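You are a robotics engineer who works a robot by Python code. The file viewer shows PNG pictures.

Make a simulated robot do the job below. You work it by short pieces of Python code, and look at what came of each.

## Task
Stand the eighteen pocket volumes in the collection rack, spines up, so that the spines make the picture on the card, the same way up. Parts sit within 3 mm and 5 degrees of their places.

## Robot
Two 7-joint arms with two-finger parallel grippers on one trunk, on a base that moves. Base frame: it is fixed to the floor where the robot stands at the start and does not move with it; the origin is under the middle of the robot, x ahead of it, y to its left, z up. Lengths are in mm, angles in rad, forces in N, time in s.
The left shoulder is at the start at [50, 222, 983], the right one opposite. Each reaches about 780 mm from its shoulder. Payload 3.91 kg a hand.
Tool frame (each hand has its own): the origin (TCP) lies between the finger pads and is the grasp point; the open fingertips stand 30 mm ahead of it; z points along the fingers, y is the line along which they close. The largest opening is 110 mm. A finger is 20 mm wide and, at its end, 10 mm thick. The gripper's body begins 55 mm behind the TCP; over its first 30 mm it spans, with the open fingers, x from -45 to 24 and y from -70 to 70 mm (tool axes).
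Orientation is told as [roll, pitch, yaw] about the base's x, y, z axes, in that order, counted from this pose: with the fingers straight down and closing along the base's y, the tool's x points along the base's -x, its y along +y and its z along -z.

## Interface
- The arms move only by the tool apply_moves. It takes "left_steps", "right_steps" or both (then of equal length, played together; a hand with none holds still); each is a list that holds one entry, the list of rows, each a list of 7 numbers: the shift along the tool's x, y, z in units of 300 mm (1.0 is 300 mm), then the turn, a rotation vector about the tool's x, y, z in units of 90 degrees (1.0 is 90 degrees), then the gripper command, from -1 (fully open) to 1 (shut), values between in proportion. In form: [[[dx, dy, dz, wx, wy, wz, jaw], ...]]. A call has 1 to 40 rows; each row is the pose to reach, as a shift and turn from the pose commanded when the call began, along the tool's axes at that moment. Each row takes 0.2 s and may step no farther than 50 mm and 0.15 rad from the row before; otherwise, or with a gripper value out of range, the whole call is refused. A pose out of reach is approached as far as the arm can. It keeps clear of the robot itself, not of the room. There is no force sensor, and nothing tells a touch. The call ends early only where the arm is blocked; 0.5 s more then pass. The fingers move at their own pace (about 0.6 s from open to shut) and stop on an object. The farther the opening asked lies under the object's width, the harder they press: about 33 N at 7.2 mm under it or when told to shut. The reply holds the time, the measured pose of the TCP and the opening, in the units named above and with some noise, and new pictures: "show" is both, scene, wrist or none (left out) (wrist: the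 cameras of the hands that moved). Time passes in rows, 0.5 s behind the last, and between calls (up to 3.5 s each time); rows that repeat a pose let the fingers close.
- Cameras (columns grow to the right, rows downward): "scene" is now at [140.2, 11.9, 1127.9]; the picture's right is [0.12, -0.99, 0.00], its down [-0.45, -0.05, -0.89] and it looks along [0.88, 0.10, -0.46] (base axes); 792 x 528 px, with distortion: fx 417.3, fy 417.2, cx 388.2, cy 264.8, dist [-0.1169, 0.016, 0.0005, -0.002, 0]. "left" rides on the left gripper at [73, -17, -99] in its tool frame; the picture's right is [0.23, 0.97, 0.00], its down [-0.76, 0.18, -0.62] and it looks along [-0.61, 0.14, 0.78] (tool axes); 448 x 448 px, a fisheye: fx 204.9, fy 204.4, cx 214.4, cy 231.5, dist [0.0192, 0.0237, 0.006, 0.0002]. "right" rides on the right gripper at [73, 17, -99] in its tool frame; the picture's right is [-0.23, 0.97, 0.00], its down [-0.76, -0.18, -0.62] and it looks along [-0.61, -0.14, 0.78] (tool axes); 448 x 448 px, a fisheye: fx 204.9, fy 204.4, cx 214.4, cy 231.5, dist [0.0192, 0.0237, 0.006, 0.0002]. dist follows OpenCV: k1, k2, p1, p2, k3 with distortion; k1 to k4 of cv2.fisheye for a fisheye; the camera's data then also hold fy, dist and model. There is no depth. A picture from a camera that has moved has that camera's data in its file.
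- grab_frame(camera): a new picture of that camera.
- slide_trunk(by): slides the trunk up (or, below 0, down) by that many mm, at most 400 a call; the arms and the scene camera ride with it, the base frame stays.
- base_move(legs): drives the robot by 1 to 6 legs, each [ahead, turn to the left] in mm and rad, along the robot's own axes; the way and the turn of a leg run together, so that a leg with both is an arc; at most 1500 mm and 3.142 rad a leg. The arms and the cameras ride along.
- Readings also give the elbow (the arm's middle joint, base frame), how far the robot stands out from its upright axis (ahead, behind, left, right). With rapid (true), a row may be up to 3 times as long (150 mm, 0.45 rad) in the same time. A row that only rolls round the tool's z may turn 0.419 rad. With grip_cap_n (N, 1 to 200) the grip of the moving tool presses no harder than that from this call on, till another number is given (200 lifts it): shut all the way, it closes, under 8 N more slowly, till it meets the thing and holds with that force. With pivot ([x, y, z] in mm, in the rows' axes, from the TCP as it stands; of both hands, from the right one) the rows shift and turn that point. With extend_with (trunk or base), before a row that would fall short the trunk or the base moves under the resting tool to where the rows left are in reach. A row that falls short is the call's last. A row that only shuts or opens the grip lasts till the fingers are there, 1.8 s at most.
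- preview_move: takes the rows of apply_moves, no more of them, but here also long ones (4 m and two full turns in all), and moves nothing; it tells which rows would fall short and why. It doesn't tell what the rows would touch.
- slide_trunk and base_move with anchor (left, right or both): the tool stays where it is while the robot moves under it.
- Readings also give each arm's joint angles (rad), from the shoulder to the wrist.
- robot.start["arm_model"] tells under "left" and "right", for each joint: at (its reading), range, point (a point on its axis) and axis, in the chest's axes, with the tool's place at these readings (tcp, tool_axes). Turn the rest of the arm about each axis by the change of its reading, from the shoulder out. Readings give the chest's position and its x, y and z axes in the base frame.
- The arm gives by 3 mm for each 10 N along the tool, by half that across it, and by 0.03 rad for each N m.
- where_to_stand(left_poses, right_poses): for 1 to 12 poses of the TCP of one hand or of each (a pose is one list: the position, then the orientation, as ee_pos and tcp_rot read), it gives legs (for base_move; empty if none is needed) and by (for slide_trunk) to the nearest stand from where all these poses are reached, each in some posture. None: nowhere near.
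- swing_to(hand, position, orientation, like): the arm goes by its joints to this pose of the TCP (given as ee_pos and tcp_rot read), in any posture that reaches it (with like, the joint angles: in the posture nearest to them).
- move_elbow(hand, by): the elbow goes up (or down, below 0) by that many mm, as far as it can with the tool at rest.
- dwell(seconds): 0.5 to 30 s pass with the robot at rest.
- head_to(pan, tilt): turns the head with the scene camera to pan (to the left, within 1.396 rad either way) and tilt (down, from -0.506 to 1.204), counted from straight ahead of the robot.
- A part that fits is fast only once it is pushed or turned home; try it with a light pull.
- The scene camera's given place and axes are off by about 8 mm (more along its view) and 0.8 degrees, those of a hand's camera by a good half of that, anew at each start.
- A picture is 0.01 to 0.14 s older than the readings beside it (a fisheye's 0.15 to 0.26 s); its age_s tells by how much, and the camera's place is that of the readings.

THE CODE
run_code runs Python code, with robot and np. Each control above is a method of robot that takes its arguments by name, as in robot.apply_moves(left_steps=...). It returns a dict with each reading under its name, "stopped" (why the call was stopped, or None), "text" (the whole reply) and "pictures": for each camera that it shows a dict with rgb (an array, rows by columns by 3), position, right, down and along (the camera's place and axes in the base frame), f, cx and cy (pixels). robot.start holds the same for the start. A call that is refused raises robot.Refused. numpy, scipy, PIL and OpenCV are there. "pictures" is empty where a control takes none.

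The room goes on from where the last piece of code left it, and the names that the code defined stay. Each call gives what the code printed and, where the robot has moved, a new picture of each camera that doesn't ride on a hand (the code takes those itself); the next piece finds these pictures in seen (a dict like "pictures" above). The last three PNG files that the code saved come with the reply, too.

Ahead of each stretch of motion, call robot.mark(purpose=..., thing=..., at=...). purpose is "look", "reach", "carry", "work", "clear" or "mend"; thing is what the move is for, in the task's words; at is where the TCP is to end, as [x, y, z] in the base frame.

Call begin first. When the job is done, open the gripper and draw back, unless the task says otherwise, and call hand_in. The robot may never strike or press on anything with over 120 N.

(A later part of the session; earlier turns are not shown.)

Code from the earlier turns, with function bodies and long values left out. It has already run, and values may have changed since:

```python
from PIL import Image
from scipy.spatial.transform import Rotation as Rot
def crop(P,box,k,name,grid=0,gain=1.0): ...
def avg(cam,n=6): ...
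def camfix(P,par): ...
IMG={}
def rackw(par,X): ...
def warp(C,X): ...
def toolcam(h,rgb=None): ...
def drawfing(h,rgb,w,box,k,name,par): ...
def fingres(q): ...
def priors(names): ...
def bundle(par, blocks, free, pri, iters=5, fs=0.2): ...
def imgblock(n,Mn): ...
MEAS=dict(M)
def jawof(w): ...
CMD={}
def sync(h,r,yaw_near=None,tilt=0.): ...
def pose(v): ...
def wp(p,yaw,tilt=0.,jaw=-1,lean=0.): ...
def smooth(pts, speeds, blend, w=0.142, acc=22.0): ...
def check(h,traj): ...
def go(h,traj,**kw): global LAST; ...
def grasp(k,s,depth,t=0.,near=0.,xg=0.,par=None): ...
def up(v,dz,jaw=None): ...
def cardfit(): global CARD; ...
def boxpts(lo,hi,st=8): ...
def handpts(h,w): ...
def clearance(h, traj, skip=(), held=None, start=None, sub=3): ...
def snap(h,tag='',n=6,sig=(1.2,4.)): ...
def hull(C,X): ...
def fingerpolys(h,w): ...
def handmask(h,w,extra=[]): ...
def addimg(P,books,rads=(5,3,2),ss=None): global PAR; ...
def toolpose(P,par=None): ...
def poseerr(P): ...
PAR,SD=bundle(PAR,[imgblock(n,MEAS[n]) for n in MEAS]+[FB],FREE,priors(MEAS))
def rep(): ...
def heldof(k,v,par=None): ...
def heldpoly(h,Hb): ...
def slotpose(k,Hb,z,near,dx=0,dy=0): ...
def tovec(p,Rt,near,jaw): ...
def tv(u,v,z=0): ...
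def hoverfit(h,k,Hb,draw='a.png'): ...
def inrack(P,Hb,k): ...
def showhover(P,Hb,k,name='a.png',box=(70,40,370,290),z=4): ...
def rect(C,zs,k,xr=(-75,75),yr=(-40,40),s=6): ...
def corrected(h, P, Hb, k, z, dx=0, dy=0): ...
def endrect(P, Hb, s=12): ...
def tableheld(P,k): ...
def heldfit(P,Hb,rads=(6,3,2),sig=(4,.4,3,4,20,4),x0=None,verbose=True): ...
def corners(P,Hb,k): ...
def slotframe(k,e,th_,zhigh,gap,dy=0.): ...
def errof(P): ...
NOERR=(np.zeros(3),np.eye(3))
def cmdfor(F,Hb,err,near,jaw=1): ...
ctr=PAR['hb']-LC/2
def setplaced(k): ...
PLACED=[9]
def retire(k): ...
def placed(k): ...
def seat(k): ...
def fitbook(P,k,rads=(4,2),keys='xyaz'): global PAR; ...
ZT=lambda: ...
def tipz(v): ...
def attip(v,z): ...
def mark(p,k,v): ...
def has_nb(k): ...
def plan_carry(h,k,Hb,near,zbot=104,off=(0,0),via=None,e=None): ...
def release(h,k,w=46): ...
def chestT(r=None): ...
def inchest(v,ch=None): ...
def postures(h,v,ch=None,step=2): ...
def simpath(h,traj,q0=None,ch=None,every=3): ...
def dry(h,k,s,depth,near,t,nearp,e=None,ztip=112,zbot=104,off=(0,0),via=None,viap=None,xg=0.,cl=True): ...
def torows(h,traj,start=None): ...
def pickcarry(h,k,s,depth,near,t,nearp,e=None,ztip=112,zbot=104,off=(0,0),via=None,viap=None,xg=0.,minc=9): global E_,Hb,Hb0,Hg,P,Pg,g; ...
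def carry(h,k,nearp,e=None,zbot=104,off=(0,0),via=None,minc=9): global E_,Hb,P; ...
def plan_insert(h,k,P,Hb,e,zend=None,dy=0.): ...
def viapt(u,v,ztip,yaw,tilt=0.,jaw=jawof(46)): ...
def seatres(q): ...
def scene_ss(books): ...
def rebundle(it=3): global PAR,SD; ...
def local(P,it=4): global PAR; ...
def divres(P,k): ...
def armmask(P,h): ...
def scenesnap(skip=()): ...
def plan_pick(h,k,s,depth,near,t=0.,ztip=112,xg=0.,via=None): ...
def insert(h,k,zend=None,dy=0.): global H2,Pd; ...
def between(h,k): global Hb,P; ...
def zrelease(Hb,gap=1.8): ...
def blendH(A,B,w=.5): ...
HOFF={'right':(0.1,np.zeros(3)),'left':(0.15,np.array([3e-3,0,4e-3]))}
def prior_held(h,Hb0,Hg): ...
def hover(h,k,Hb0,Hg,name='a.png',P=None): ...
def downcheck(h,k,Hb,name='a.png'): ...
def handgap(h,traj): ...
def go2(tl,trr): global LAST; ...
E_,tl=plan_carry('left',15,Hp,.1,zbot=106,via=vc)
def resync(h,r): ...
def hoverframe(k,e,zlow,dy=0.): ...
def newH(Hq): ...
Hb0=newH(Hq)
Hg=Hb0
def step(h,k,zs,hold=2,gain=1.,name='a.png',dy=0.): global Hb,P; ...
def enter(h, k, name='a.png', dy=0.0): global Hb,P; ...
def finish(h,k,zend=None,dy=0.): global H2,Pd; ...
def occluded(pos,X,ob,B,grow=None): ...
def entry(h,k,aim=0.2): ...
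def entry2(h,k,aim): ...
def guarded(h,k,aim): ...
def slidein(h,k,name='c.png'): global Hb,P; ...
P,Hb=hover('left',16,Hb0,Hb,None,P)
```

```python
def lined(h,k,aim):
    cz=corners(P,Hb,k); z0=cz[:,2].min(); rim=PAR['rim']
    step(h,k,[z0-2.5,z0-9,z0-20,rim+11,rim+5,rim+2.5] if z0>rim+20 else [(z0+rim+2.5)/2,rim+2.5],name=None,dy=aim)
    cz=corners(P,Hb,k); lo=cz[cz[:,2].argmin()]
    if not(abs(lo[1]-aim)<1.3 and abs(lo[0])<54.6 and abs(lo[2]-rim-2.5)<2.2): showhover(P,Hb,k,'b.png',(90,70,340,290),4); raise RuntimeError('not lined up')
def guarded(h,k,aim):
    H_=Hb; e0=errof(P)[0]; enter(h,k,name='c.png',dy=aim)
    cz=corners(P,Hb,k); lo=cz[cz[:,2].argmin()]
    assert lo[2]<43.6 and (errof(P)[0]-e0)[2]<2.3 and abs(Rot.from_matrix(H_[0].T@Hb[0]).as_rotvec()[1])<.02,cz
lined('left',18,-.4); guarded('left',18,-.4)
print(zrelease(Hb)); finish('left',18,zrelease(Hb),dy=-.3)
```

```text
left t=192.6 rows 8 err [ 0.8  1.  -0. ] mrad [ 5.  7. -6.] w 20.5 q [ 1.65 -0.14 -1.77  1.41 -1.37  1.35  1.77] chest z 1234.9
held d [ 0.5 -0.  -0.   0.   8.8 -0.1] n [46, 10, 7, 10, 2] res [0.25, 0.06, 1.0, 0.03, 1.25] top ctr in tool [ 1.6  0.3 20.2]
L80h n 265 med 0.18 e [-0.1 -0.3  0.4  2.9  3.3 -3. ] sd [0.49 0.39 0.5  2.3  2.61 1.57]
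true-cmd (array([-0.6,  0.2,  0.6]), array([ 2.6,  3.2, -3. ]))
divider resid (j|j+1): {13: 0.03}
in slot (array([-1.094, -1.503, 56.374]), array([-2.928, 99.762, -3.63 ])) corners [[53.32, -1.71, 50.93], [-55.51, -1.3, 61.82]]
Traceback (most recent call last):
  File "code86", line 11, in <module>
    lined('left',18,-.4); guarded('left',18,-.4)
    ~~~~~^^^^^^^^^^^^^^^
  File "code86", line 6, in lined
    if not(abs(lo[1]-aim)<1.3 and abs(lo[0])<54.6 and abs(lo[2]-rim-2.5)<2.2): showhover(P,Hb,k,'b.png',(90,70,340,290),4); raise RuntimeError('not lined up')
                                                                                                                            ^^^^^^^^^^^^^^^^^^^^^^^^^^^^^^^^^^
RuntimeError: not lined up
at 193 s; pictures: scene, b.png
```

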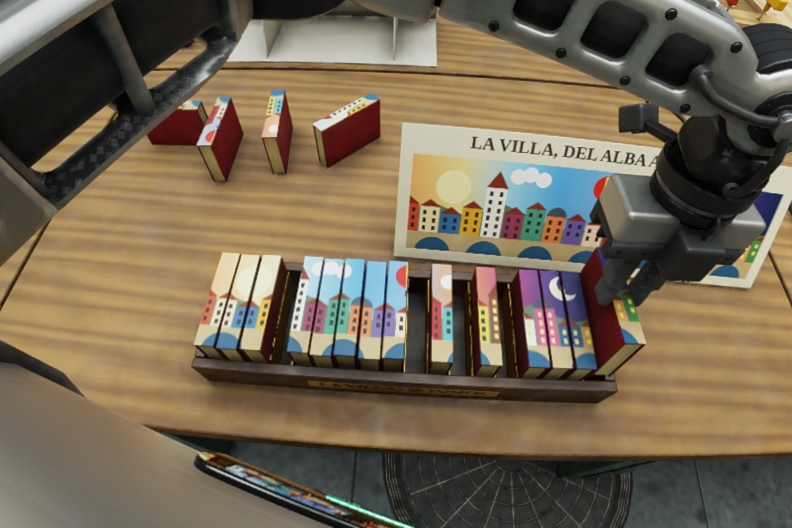

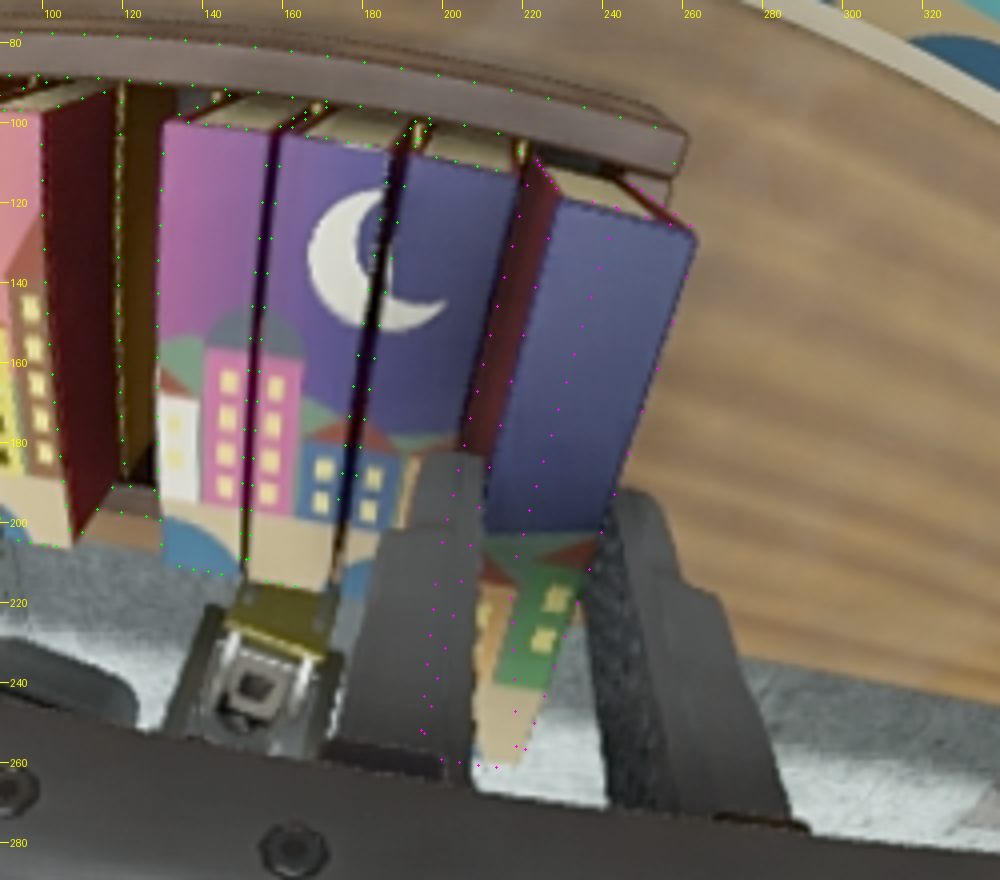

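```python
step('left',18,[PAR['rim']+2.3],hold=2,gain=.9,name=None,dy=-.4)
cz=corners(P,Hb,18); assert -1.2<cz[0,1]<.5
guarded('left',18,-.4)
print(zrelease(Hb)); finish('left',18,zrelease(Hb),dy=-.3)
```

```text
left t=193.3 rows 3 err [1.5 1.6 1.6] mrad [ 3. -0. -0.] w 20.5 q [ 1.65 -0.14 -1.77  1.42 -1.37  1.34  1.79] chest z 1234.9
held d [ 0.6 -0.  -0.   0.   8.8 -0. ] n [46, 10, 16, 10, 2] res [0.19, 0.06, 1.85, 0.04, 0.93] top ctr in tool [ 1.6  0.3 20.3]
L81h n 267 med 0.2 e [-0.4  0.3  0.6  2.  -0.6  1.1] sd [0.5  0.4  0.5  2.26 2.62 1.63]
true-cmd (array([-0.3,  0.4,  0.5]), array([ 1.9, -0.6,  1.1]))
divider resid (j|j+1): {13: 0.03}
in slot (array([-0.729, -0.461, 56.524]), array([-1.383, 96.375,  4.017])) corners [[53.7, -0.24, 51.26], [-55.16, -0.68, 61.79]]
left t=194.2 rows 4 err [0.7 1.1 0.2] mrad [-4.  1. -3.] w 20.5 q [ 1.64 -0.14 -1.79  1.42 -1.39  1.32  1.79] chest z 1234.9
held d [ 0.6 -0.  -0.1  0.1  9.1 -0. ] n [46, 10, 16, 10, 2] res [0.24, 0.13, 1.4, 0.06, 1.02] top ctr in tool [ 1.7  0.3 20.3]
L82h n 254 med 0.21 e [-0.5  0.3  2.4  1.6  1.2 -0.1] sd [0.48 0.39 0.48 2.31 2.62 1.64]
true-cmd (array([-0.6,  0.5,  2.4]), array([ 1.7,  1.2, -0.1]))
divider resid (j|j+1): {13: 0.13}
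in slot (array([-1.153, -0.488, 48.588]), array([-1.284, 98.464,  2.912])) corners [[53.27, -0.33, 43.21], [-55.57, -0.64, 53.96]]
z error change 1.8 swivel 0
19.76645137650847
left t=195.8 rows 7 err [-0.1  0.3  1.3] mrad [ 5. -0.  2.] w 20.5 q [ 1.63 -0.18 -1.87  1.46 -1.49  1.27  1.9 ] chest z 1234.9
L83d n 216 med 0.2 e [ 1.2  0.1  3.2  4.4  4.8 -2.6] sd [0.43 0.35 0.43 2.45 2.61 1.67]
held d [-0.1 -0.3 -0.5 -0.1 -0.1 -0.4] n [46, 10, 16, 8, 2] res [0.23, 0.1, 1.16, 0.15, 0.59] top ctr in tool [ 1.6  0.6 20.8]
true-cmd (array([0.7, 0.7, 3.4]), array([ 4.4,  4.8, -2.6])) corners [[55.56, -0.4, 20.11], [-53.8, -0.08, 20.46]]
at 196 s; pictures: scene, c.png, a.png
```

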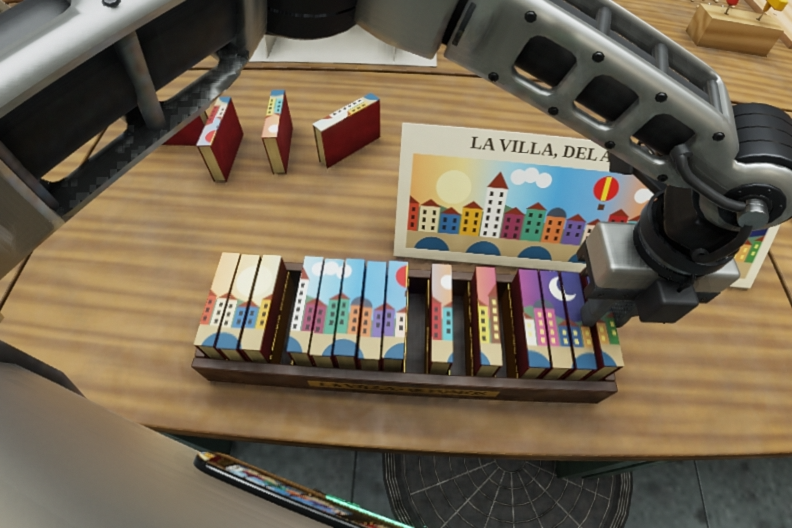

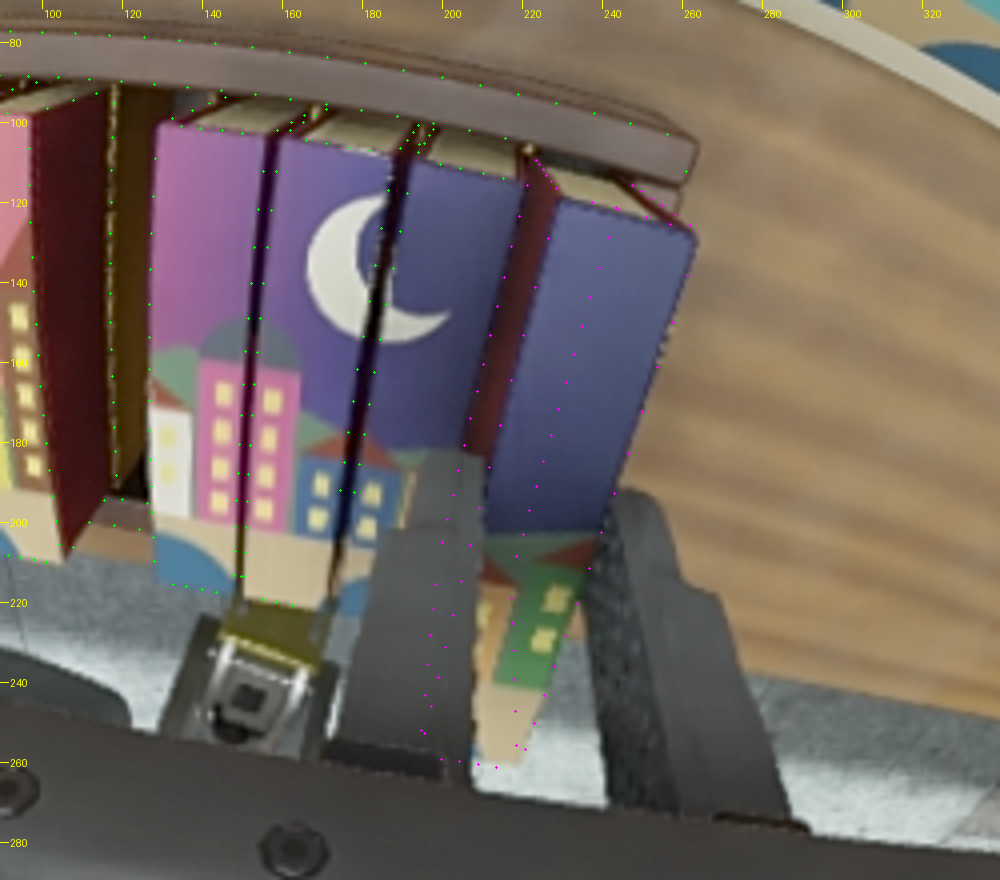

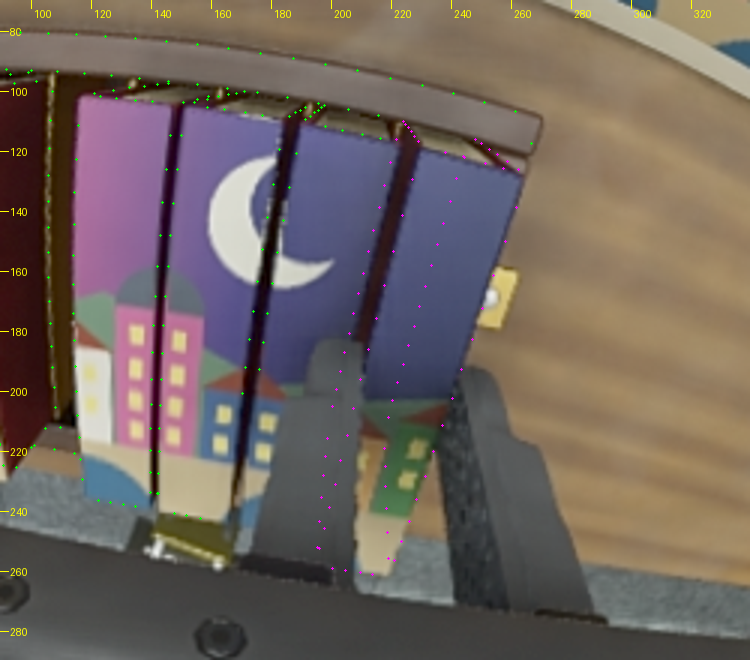

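```python
release('left',18,33)
def carry(h,k,nearp,e=None,zbot=104,off=(0,0),via=None,minc=9):
    global P,Hb,E_
    Hp=prior_held(h,Hb0,Hg)
    E_,tr=plan_carry(h,k,Hp,nearp,zbot=zbot,off=off,via=via,e=e)
    c=clearance(h,tr,skip=(k,),held=Hp); tx=check(h,tr)
    assert 'every row' in tx and c[0][1][0]>min(minc,6),(tx,c)
    mark('carry',k,cmdfor(slotframe(k,E_,0,22,ctr),Hp,NOERR,nearp)); r=go(h,tr)
    P,Hb=hover(h,k,Hb0,Hg)
g,tr=dry('left',10,1,13,3.2,0,.1,None,120,106)
pickcarry('left',10,1,13,3.2,0,.1,None,120,106,minc=3.5)
```

```text
left t=196.4 rows 1 err [0.2 0.5 1.3] mrad [6. 1. 4.] w 33.2 q [ 1.63 -0.18 -1.87  1.46 -1.49  1.27  1.89] chest z 1234.9
10 s 1 t 0 e -1 rows 18 29 | every row is in reach (pick row 9 of 25)
    [(('hand', 17), (4.4, 0.3)), (('hand', 18), (7.1, 0.3)), (('hand', 16), (11.0, 0.3))] [(('book', 11), (8.4, 29.0)), (('book', 9), (8.7, 27.0)), (('hand', 14), (20.8, 0.3))]
left t=200.6 rows 18 err [ 0.1 -0.8  1.6] mrad [4. 5. 1.] w 20.7 q [ 1.62  0.99 -1.98  1.24 -1.42  1.24  0.51] chest z 1232.5
held d [-1.5 -0.1  0.6 -2.7 -0.2 -1.6] n [53, 10, 16, 10, 0] res [0.35, 0.75, 0.47, 0.18, None] top ctr in tool [ 1.5 -0.  16.4]
left t=206.7 rows 29 err [ 0.3 -0.3  1.1] mrad [0. 9. 3.] w 20.7 q [ 1.8   0.41 -1.77  2.25 -1.55  1.41 -1.05] chest z 1234.9
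held d [ 0.4  0.  -1.2 -0.   4.2 -0.2] n [52, 10, 16, 10, 0] res [0.19, 0.12, 0.23, 0.05, None] top ctr in tool [ 1.1  0.3 17.5]
L85h n 577 med 0.21 e [-0.5 -0.6  1.1 -1.5  1.5  2.4] sd [0.48 0.35 0.23 1.18 2.25 0.83]
true-cmd (array([-0.8, -0.5,  0.9]), array([-1.5,  1.5,  2.5]))
divider resid (j|j+1): {12: 0.13, 14: 0.03}
in slot (array([ 0.604, -0.527, 95.61 ]), array([ -1.148, -94.117,   2.279])) corners [[55.05, -0.4, 100.75], [-53.84, -0.65, 90.47]]
at 207 s; pictures: scene, a.png
```

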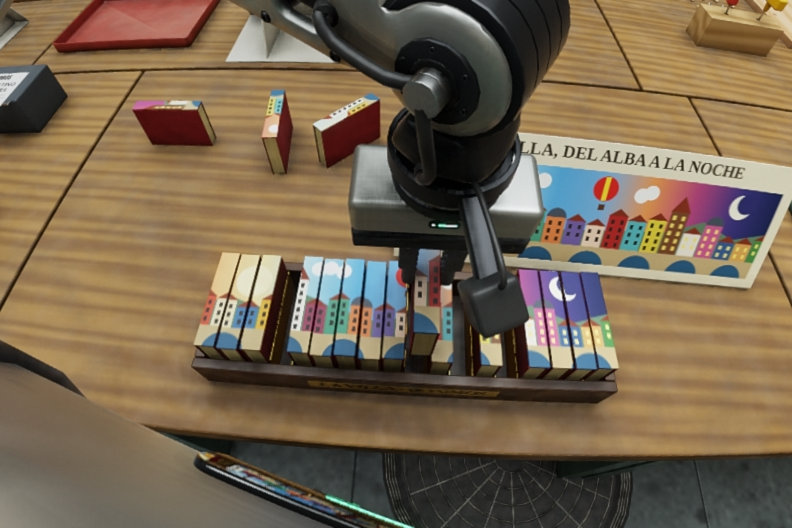

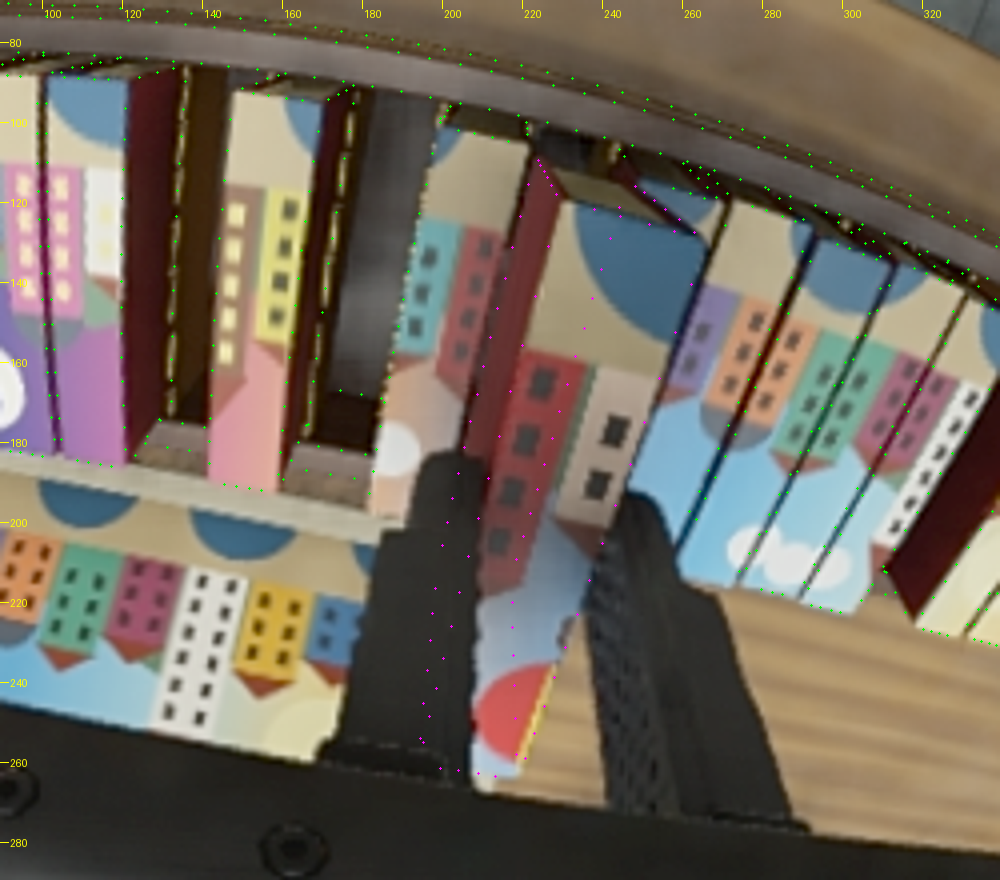

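```python
def putin(h,k,aim=0.):
    lined(h,k,aim); guarded(h,k,aim); print('zrel',zrelease(Hb)); finish(h,k,zrelease(Hb))
putin('left',10)
```

```text
left t=208.3 rows 8 err [ 1.8 -0.1 -0.2] mrad [ 2.  5. -1.] w 20.7 q [ 1.72  0.39 -1.86  2.24 -1.68  1.37 -1.02] chest z 1234.9
held d [ 0.3  0.  -0.4 -0.1  1.8 -0.1] n [53, 10, 16, 10, 0] res [0.28, 0.06, 0.81, 0.06, None] top ctr in tool [ 1.1  0.3 17.9]
L86h n 566 med 0.21 e [ 0.4 -0.5  0.1 -0.7  1.1 -1.9] sd [0.35 0.25 0.19 0.92 2.   0.74]
true-cmd (array([ 0.4, -0.7,  0. ]), array([-0.6,  1.1, -1.9]))
divider resid (j|j+1): {12: -0.03, 14: 0.12}
in slot (array([ 2.765, -0.26 , 55.603]), array([   0.471, -102.934,   -4.163])) corners [[57.16, -0.49, 61.22], [-51.63, -0.03, 49.98]]
left t=210.1 rows 4 err [0.9 0.6 2.1] mrad [ 4.  5. -1.] w 20.7 q [ 1.71  0.38 -1.87  2.24 -1.7   1.36 -1.02] chest z 1234.9
held d [ 0.1  0.   0.2 -0.1  2.5 -0.1] n [52, 10, 16, 10, 0] res [0.39, 0.08, 1.05, 0.07, None] top ctr in tool [ 1.1  0.3 17.7]
L87h n 555 med 0.19 e [-0.1 -0.   1.3 -0.4  0.7 -1.6] sd [0.33 0.23 0.19 0.87 1.96 0.75]
true-cmd (array([-0.1, -0.2,  1.2]), array([-0.4,  0.7, -1.6]))
divider resid (j|j+1): {12: 0.02, 14: 0.04}
in slot (array([ 2.264,  0.356, 48.511]), array([   0.697, -102.68 ,   -3.972])) corners [[56.66, 0.14, 54.12], [-52.13, 0.57, 42.91]]
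z error change 1.2 swivel 1
zrel 22.28366181456211
left t=212.0 rows 7 err [ 1.  -0.2  0.8] mrad [ 6.  7. -1.] w 20.7 q [ 1.63  0.41 -1.9   2.15 -1.68  1.3  -1.13] chest z 1234.9
L88d n 538 med 0.18 e [ 0.4 -1.6  0.9  5.1  3.1 -1.7] sd [0.28 0.19 0.15 0.79 1.84 0.71]
held d [-0.   0.  -0.4 -0.2 -0.1 -0.1] n [52, 10, 14, 0, 1] res [0.34, 0.15, 0.76, None, 0.27] top ctr in tool [ 1.1  0.3 18.2]
true-cmd (array([ 0.2, -1.3,  0.8]), array([ 5.1,  3.1, -1.7])) corners [[54.68, -0.44, 21.4], [-54.69, -0.42, 21.57]]
at 212 s; pictures: scene, c.png, a.png
```

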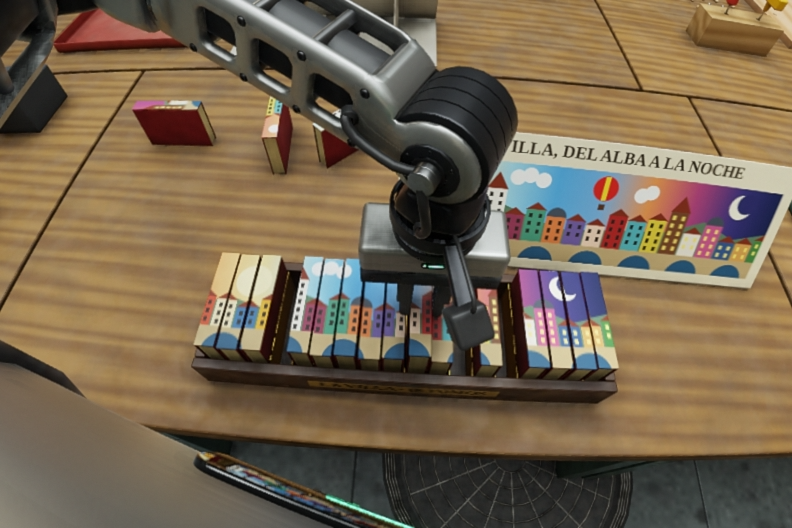

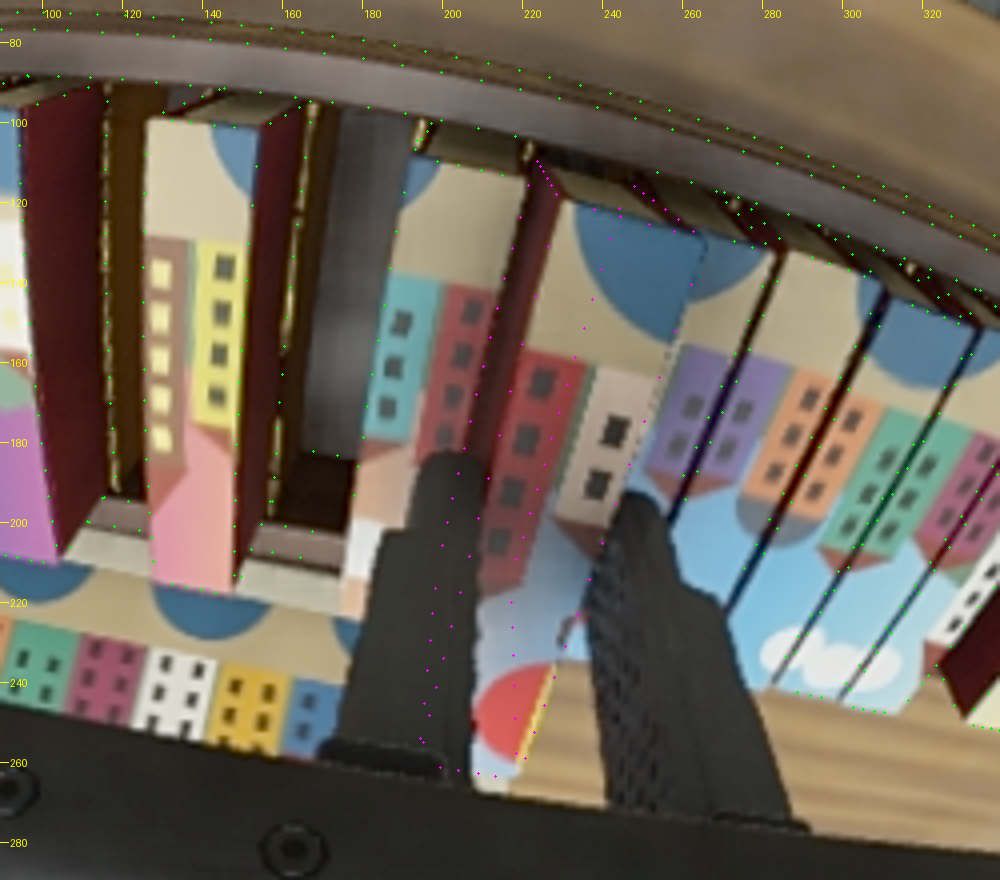

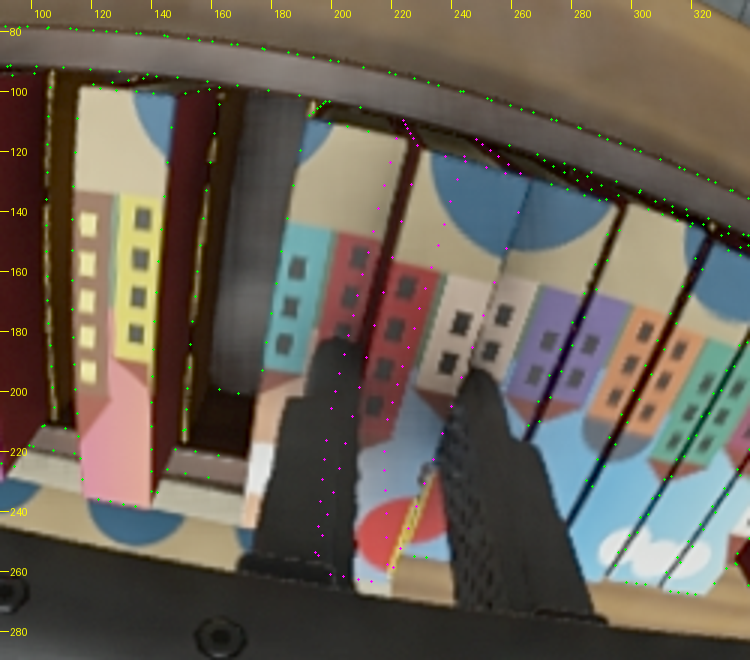

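```python
release('left',10,33)
g,tr=dry('left',12,-1,13,.2,0,3.2,None,120,106)
pickcarry('left',12,-1,13,.2,0,3.2,None,120,106,minc=3.5)
```

```text
left t=212.5 rows 1 err [ 1.  -0.2  0.9] mrad [ 4.  7. -1.] w 33.1 q [ 1.63  0.42 -1.9   2.15 -1.68  1.3  -1.13] chest z 1234.9
12 s -1 t 0 e 1 rows 14 28 | every row is in reach (pick row 7 of 22)
    [(('hand', 11), (5.2, 0.3)), (('hand', 9), (5.5, 0.3)), (('hand', 10), (8.3, 0.3))] [(('book', -1), (5.5, 14.3)), (('book', 13), (8.6, 28.0)), (('book', 11), (8.8, 26.0))]
left t=215.8 rows 14 err [ 0.6 -0.7  1.1] mrad [5. 4. 0.] w 20.5 q [ 1.58  0.78 -1.93  1.16 -1.42  1.26 -2.42] chest z 1234.2
held d [-2.6 -0.5 -1.1 -2.3  0.3 -1.9] n [50, 10, 16, 7, 0] res [0.2, 0.13, 0.68, 0.86, None] top ctr in tool [-2.6  0.5 18.1]
left t=221.5 rows 28 err [ 2.3 -0.5  1.2] mrad [ 4.  7. -5.] w 20.5 q [ 1.94  0.28 -1.93  1.97 -1.21  1.18  1.8 ] chest z 1234.5
held d [ 0.2 -0.   0.8 -0.   6.3 -0.3] n [49, 10, 16, 10, 0] res [0.17, 0.22, 1.63, 0.12, None] top ctr in tool [-2.4  0.3 17.3]
L90h n 567 med 0.22 e [ 1.3 -0.9  0.8  3.5  2.2 -2.9] sd [0.51 0.33 0.25 1.15 2.35 0.92]
true-cmd (array([ 1. , -0.2,  0.9]), array([ 3. ,  2.3, -2.6]))
divider resid (j|j+1): {12: -0.01, 14: 0.04}
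in slot (array([-0.669, -0.055, 97.583]), array([  3.316, 108.252,  -2.738])) corners [[53.7, -0.19, 91.67], [-55.03, 0.08, 103.49]]
at 222 s; pictures: scene, a.png
```

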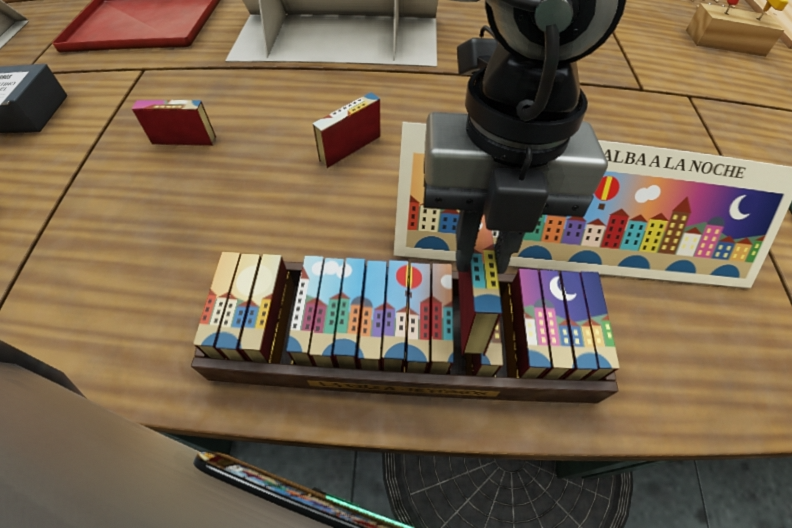

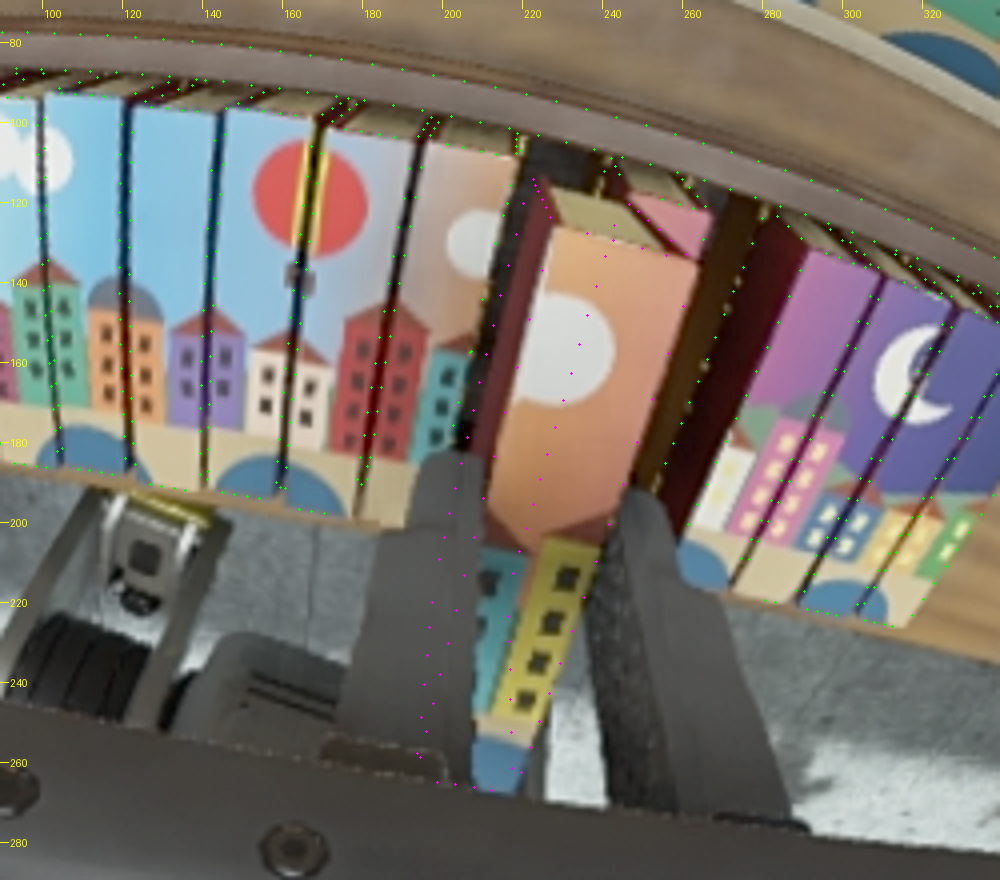

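```python
putin('left',12)
```

```text
left t=223.2 rows 8 err [ 2.6 -0.7  1. ] mrad [7. 5. 2.] w 20.5 q [ 1.89  0.25 -2.02  1.97 -1.3   1.09  1.84] chest z 1232.5
held d [ 0.4 -0.  -0.2 -0.   8.1 -0.1] n [49, 10, 16, 10, 0] res [0.19, 0.17, 1.55, 0.08, None] top ctr in tool [-2.4  0.3 17.5]
L91h n 501 med 0.24 e [ 0.3 -1.2  0.1  5.7  3.8  2.6] sd [0.39 0.27 0.22 1.07 2.21 0.93]
true-cmd (array([ 0.1, -0.9,  0.2]), array([5.4, 3.9, 3. ]))
divider resid (j|j+1): {14: 0.11}
in slot (array([-2.537, -0.328, 56.048]), array([  2.386, 102.978,   5.889])) corners [[51.86, 0.0, 50.43], [-56.93, -0.66, 61.67]]
left t=224.1 rows 4 err [ 0.6 -0.7  4.2] mrad [ 7. -1.  4.] w 20.5 q [ 1.88  0.24 -2.03  1.97 -1.32  1.08  1.86] chest z 1232.5
held d [ 0.5 -0.  -0.2  0.   7.6 -0. ] n [51, 10, 16, 10, 0] res [0.19, 0.16, 1.59, 0.04, None] top ctr in tool [-2.4  0.3 17.7]
L92h n 495 med 0.22 e [ 0.4 -1.2  3.5  6.   4.2  3.5] sd [0.36 0.26 0.21 1.07 2.14 0.9 ]
true-cmd (array([ 0.1, -0.9,  3.6]), array([5.8, 4.2, 3.7]))
divider resid (j|j+1): {14: 0.24}
in slot (array([-2.611, -0.318, 50.316]), array([  2.811, 102.778,   6.708])) corners [[51.78, 0.06, 44.71], [-57.01, -0.69, 55.93]]
z error change 3.4 swivel 0
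Traceback (most recent call last):
  File "code91", line 2, in <module>
    putin('left',12)
    ~~~~~^^^^^^^^^^^
  File "code89", line 3, in putin
    lined(h,k,aim); guarded(h,k,aim); print('zrel',zrelease(Hb)); finish(h,k,zrelease(Hb))
                    ~~~~~~~^^^^^^^^^
  File "code86", line 10, in guarded
    assert lo[2]<43.6 and (errof(P)[0]-e0)[2]<2.3 and abs(Rot.from_matrix(H_[0].T@Hb[0]).as_rotvec()[1])<.02,cz
           ^^^^^^^^^^^^^^^^^^^^^^^^^^^^^^^^^^^^^^^^^^^^^^^^^^^^^^^^^^^^^^^^^^^^^^^^^^^^^^^^^^^^^^^^^^^^^^^^^
AssertionError: [[ 51.78   0.06  44.71]
 [-57.01  -0.69  55.93]]
at 224 s; pictures: scene, c.png
```

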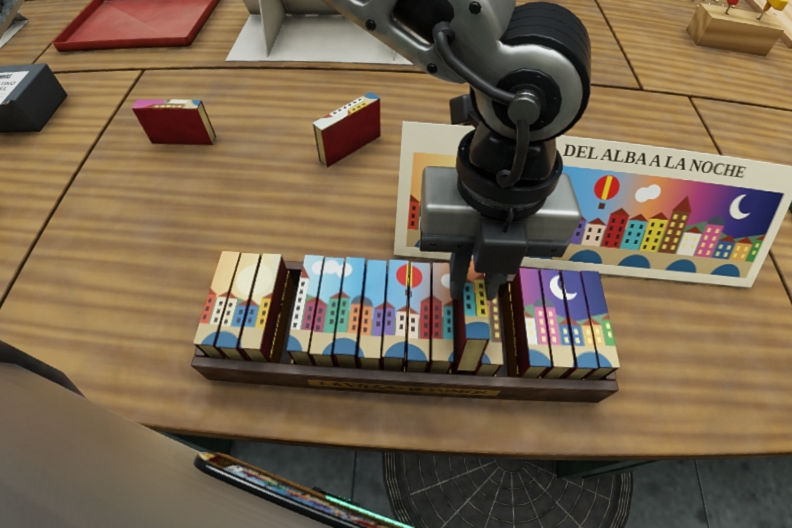

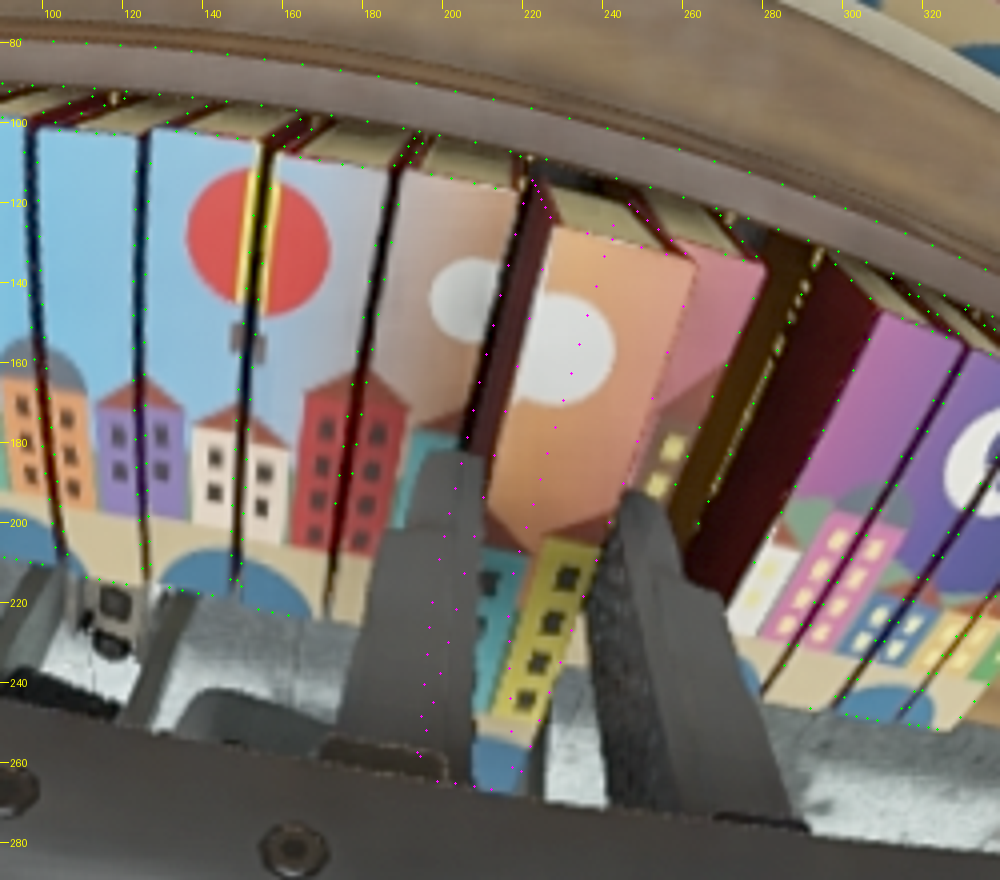

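```python
MEAS.pop(P['name'],None)
Pz=dict(P); Pz['rgb']=avg('left',16)['rgb']
def rect2(C,zs,k,xr,yr,s,gain=2.2):
    X,Y=np.meshgrid(np.arange(xr[1],xr[0],-1/s),np.arange(yr[1],yr[0],-1/s)+(9.5-k)*PAR['pitch'],indexing='ij')
    im=warp(C,rackw(PAR,np.stack([X,Y,0*X+zs],-1))); im=(255*(im/255.)**(1/gain)).astype(np.uint8)
    for y in (-11.68,11.68): im[::10,int(round((yr[1]-y)*s))]=(0,255,0)
    for y in (-10.3,10.3): im[5::10,int(round((yr[1]-y)*s))]=(255,0,255)
    return im
Sx=scenesnap((12,)); MEAS.pop(Sx['name'])
A=rect2(camfix(Pz,PAR),45.3,12,(25,62),(-20,20),16)
Bs=rect2(camfix(Sx,PAR),56,12,(-65,-28),(-20,20),16)
L76=IMG['L76h']; L74=IMG['L74h']
Image.fromarray(np.vstack([np.hstack([A,Bs]),np.hstack([rect2(camfix(L74,PAR),45.3,16,(25,62),(-20,20),16),rect2(camfix(L76,PAR),45.3,16,(25,62),(-20,20),16)])])).save('a.png')
print({k:seat(k)[0].tolist() for k in sorted(PLACED)})
```

```text
S93 n 718 med 0.21 e [-0.3  0.3 -0.2 -0.4 -0.5 -0.1] sd [0.32 0.34 0.25 0.7  0.78 0.49]
{1: [0.33, -0.15, 8.15], 2: [-0.68, 0.13, 7.76], 3: [0.13, -0.55, 8.0], 5: [1.04, -0.4, 8.23], 6: [-0.47, 0.05, 7.92], 7: [1.0, 0.68, 8.04], 8: [-0.81, 0.44, 8.01], 9: [0.95, 0.55, 8.17], 10: [-0.7, 0.51, 8.24], 11: [0.19, 0.51, 8.2], 13: [-0.43, -0.05, 8.13], 15: [-0.49, -0.15, 8.08], 16: [-0.36, -0.03, 8.12], 17: [-0.41, -0.68, 7.82], 18: [0.77, -0.06, 8.15]}
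at 224 s; pictures: a.png
```

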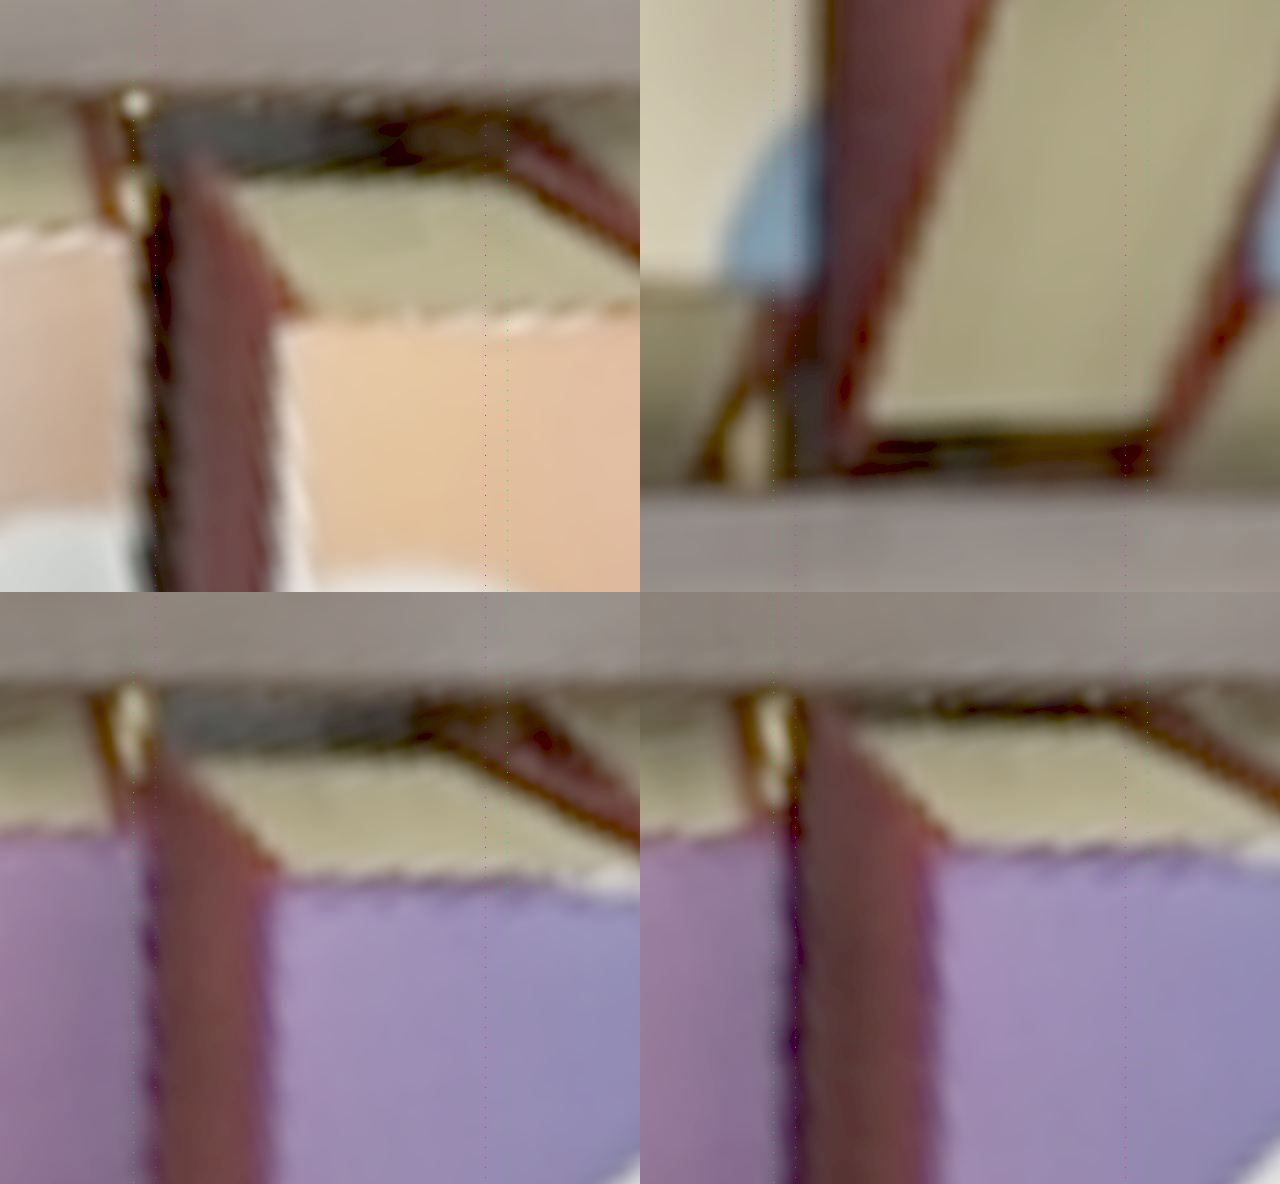

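```python
import inspect
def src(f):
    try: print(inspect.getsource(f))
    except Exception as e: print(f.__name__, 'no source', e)
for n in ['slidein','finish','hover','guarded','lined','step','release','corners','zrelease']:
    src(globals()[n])
print(CMD, Hb, Hb0, HOFF)
```

```text
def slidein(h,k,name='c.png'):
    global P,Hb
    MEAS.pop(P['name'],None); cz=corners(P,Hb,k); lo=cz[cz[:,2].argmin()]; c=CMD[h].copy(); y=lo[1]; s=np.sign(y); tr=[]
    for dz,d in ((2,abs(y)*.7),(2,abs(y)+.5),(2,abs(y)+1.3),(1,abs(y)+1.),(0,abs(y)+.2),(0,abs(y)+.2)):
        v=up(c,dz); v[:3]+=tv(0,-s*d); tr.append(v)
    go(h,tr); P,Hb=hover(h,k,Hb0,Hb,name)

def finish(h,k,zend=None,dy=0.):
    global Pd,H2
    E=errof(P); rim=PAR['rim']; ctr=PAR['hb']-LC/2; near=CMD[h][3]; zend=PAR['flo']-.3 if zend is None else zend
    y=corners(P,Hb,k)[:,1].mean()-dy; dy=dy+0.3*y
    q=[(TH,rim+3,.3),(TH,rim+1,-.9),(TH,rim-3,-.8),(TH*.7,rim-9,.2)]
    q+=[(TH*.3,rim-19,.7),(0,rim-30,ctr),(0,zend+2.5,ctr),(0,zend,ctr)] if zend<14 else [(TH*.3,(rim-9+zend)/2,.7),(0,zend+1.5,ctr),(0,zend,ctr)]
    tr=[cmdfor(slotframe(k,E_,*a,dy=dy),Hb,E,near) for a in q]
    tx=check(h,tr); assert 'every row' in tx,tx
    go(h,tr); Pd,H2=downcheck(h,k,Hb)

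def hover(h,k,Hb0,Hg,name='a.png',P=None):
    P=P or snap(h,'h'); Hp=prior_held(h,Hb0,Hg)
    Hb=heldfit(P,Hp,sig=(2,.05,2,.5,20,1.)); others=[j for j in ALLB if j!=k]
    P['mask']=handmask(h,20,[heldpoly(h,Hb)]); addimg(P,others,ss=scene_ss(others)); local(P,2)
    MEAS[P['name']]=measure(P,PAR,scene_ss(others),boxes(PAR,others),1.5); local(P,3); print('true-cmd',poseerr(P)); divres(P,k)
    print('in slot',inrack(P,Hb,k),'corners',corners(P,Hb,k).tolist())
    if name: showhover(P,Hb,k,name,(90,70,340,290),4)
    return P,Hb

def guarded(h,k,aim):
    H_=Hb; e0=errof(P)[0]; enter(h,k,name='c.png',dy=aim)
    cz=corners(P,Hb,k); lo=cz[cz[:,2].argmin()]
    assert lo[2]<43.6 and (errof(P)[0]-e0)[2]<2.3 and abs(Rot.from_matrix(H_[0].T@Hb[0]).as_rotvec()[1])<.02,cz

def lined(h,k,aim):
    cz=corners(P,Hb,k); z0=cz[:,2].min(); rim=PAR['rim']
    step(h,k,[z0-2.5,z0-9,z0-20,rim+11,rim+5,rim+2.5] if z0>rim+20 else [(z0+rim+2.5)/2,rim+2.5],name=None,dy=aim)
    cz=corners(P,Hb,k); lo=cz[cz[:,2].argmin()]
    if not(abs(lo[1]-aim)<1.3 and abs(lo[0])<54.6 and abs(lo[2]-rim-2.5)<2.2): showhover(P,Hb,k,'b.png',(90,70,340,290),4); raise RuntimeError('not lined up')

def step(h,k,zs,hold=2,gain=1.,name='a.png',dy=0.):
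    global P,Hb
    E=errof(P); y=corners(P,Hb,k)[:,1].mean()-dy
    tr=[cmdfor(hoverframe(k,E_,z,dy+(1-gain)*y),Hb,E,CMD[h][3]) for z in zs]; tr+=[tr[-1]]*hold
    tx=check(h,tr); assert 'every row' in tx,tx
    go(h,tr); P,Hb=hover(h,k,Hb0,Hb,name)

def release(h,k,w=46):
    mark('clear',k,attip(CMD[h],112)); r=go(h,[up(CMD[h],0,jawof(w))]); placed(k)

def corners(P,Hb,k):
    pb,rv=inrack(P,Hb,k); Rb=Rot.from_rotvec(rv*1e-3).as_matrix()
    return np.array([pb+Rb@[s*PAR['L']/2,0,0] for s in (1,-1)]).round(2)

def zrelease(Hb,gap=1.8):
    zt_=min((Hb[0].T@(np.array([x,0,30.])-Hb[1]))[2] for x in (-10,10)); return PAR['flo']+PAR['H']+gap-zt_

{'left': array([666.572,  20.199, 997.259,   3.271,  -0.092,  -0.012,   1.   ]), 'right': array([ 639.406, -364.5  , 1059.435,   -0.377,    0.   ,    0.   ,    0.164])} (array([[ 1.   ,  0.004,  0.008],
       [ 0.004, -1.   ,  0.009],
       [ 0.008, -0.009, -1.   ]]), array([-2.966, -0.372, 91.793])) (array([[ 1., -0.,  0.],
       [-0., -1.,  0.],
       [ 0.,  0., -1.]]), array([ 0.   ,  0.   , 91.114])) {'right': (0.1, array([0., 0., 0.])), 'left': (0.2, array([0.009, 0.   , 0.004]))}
at 224 s; pictures: none, as the robot has not moved
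```

```python
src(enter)
Pn=snap('left','x',n=8)
crop(Pn,(60,40,380,320),3,None,20,1.5).save('a.png')
print(corners(P,Hb,12))
ims=[rect2(camfix(P,PAR),z,12,(25,62),(-20,20),16) for z in (44,45.5)]
Image.fromarray(np.hstack(ims)).save('b.png')
```

```text
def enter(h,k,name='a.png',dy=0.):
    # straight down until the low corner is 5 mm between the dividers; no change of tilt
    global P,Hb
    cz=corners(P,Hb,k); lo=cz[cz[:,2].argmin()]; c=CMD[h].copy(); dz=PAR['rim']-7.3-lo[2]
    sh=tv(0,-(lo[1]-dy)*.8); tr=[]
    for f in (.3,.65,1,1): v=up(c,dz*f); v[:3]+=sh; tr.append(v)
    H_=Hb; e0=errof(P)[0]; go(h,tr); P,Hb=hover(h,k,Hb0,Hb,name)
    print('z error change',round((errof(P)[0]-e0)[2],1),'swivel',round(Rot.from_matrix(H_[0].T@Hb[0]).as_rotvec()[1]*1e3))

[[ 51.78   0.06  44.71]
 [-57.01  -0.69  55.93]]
at 224 s; pictures: a.png, b.png
```

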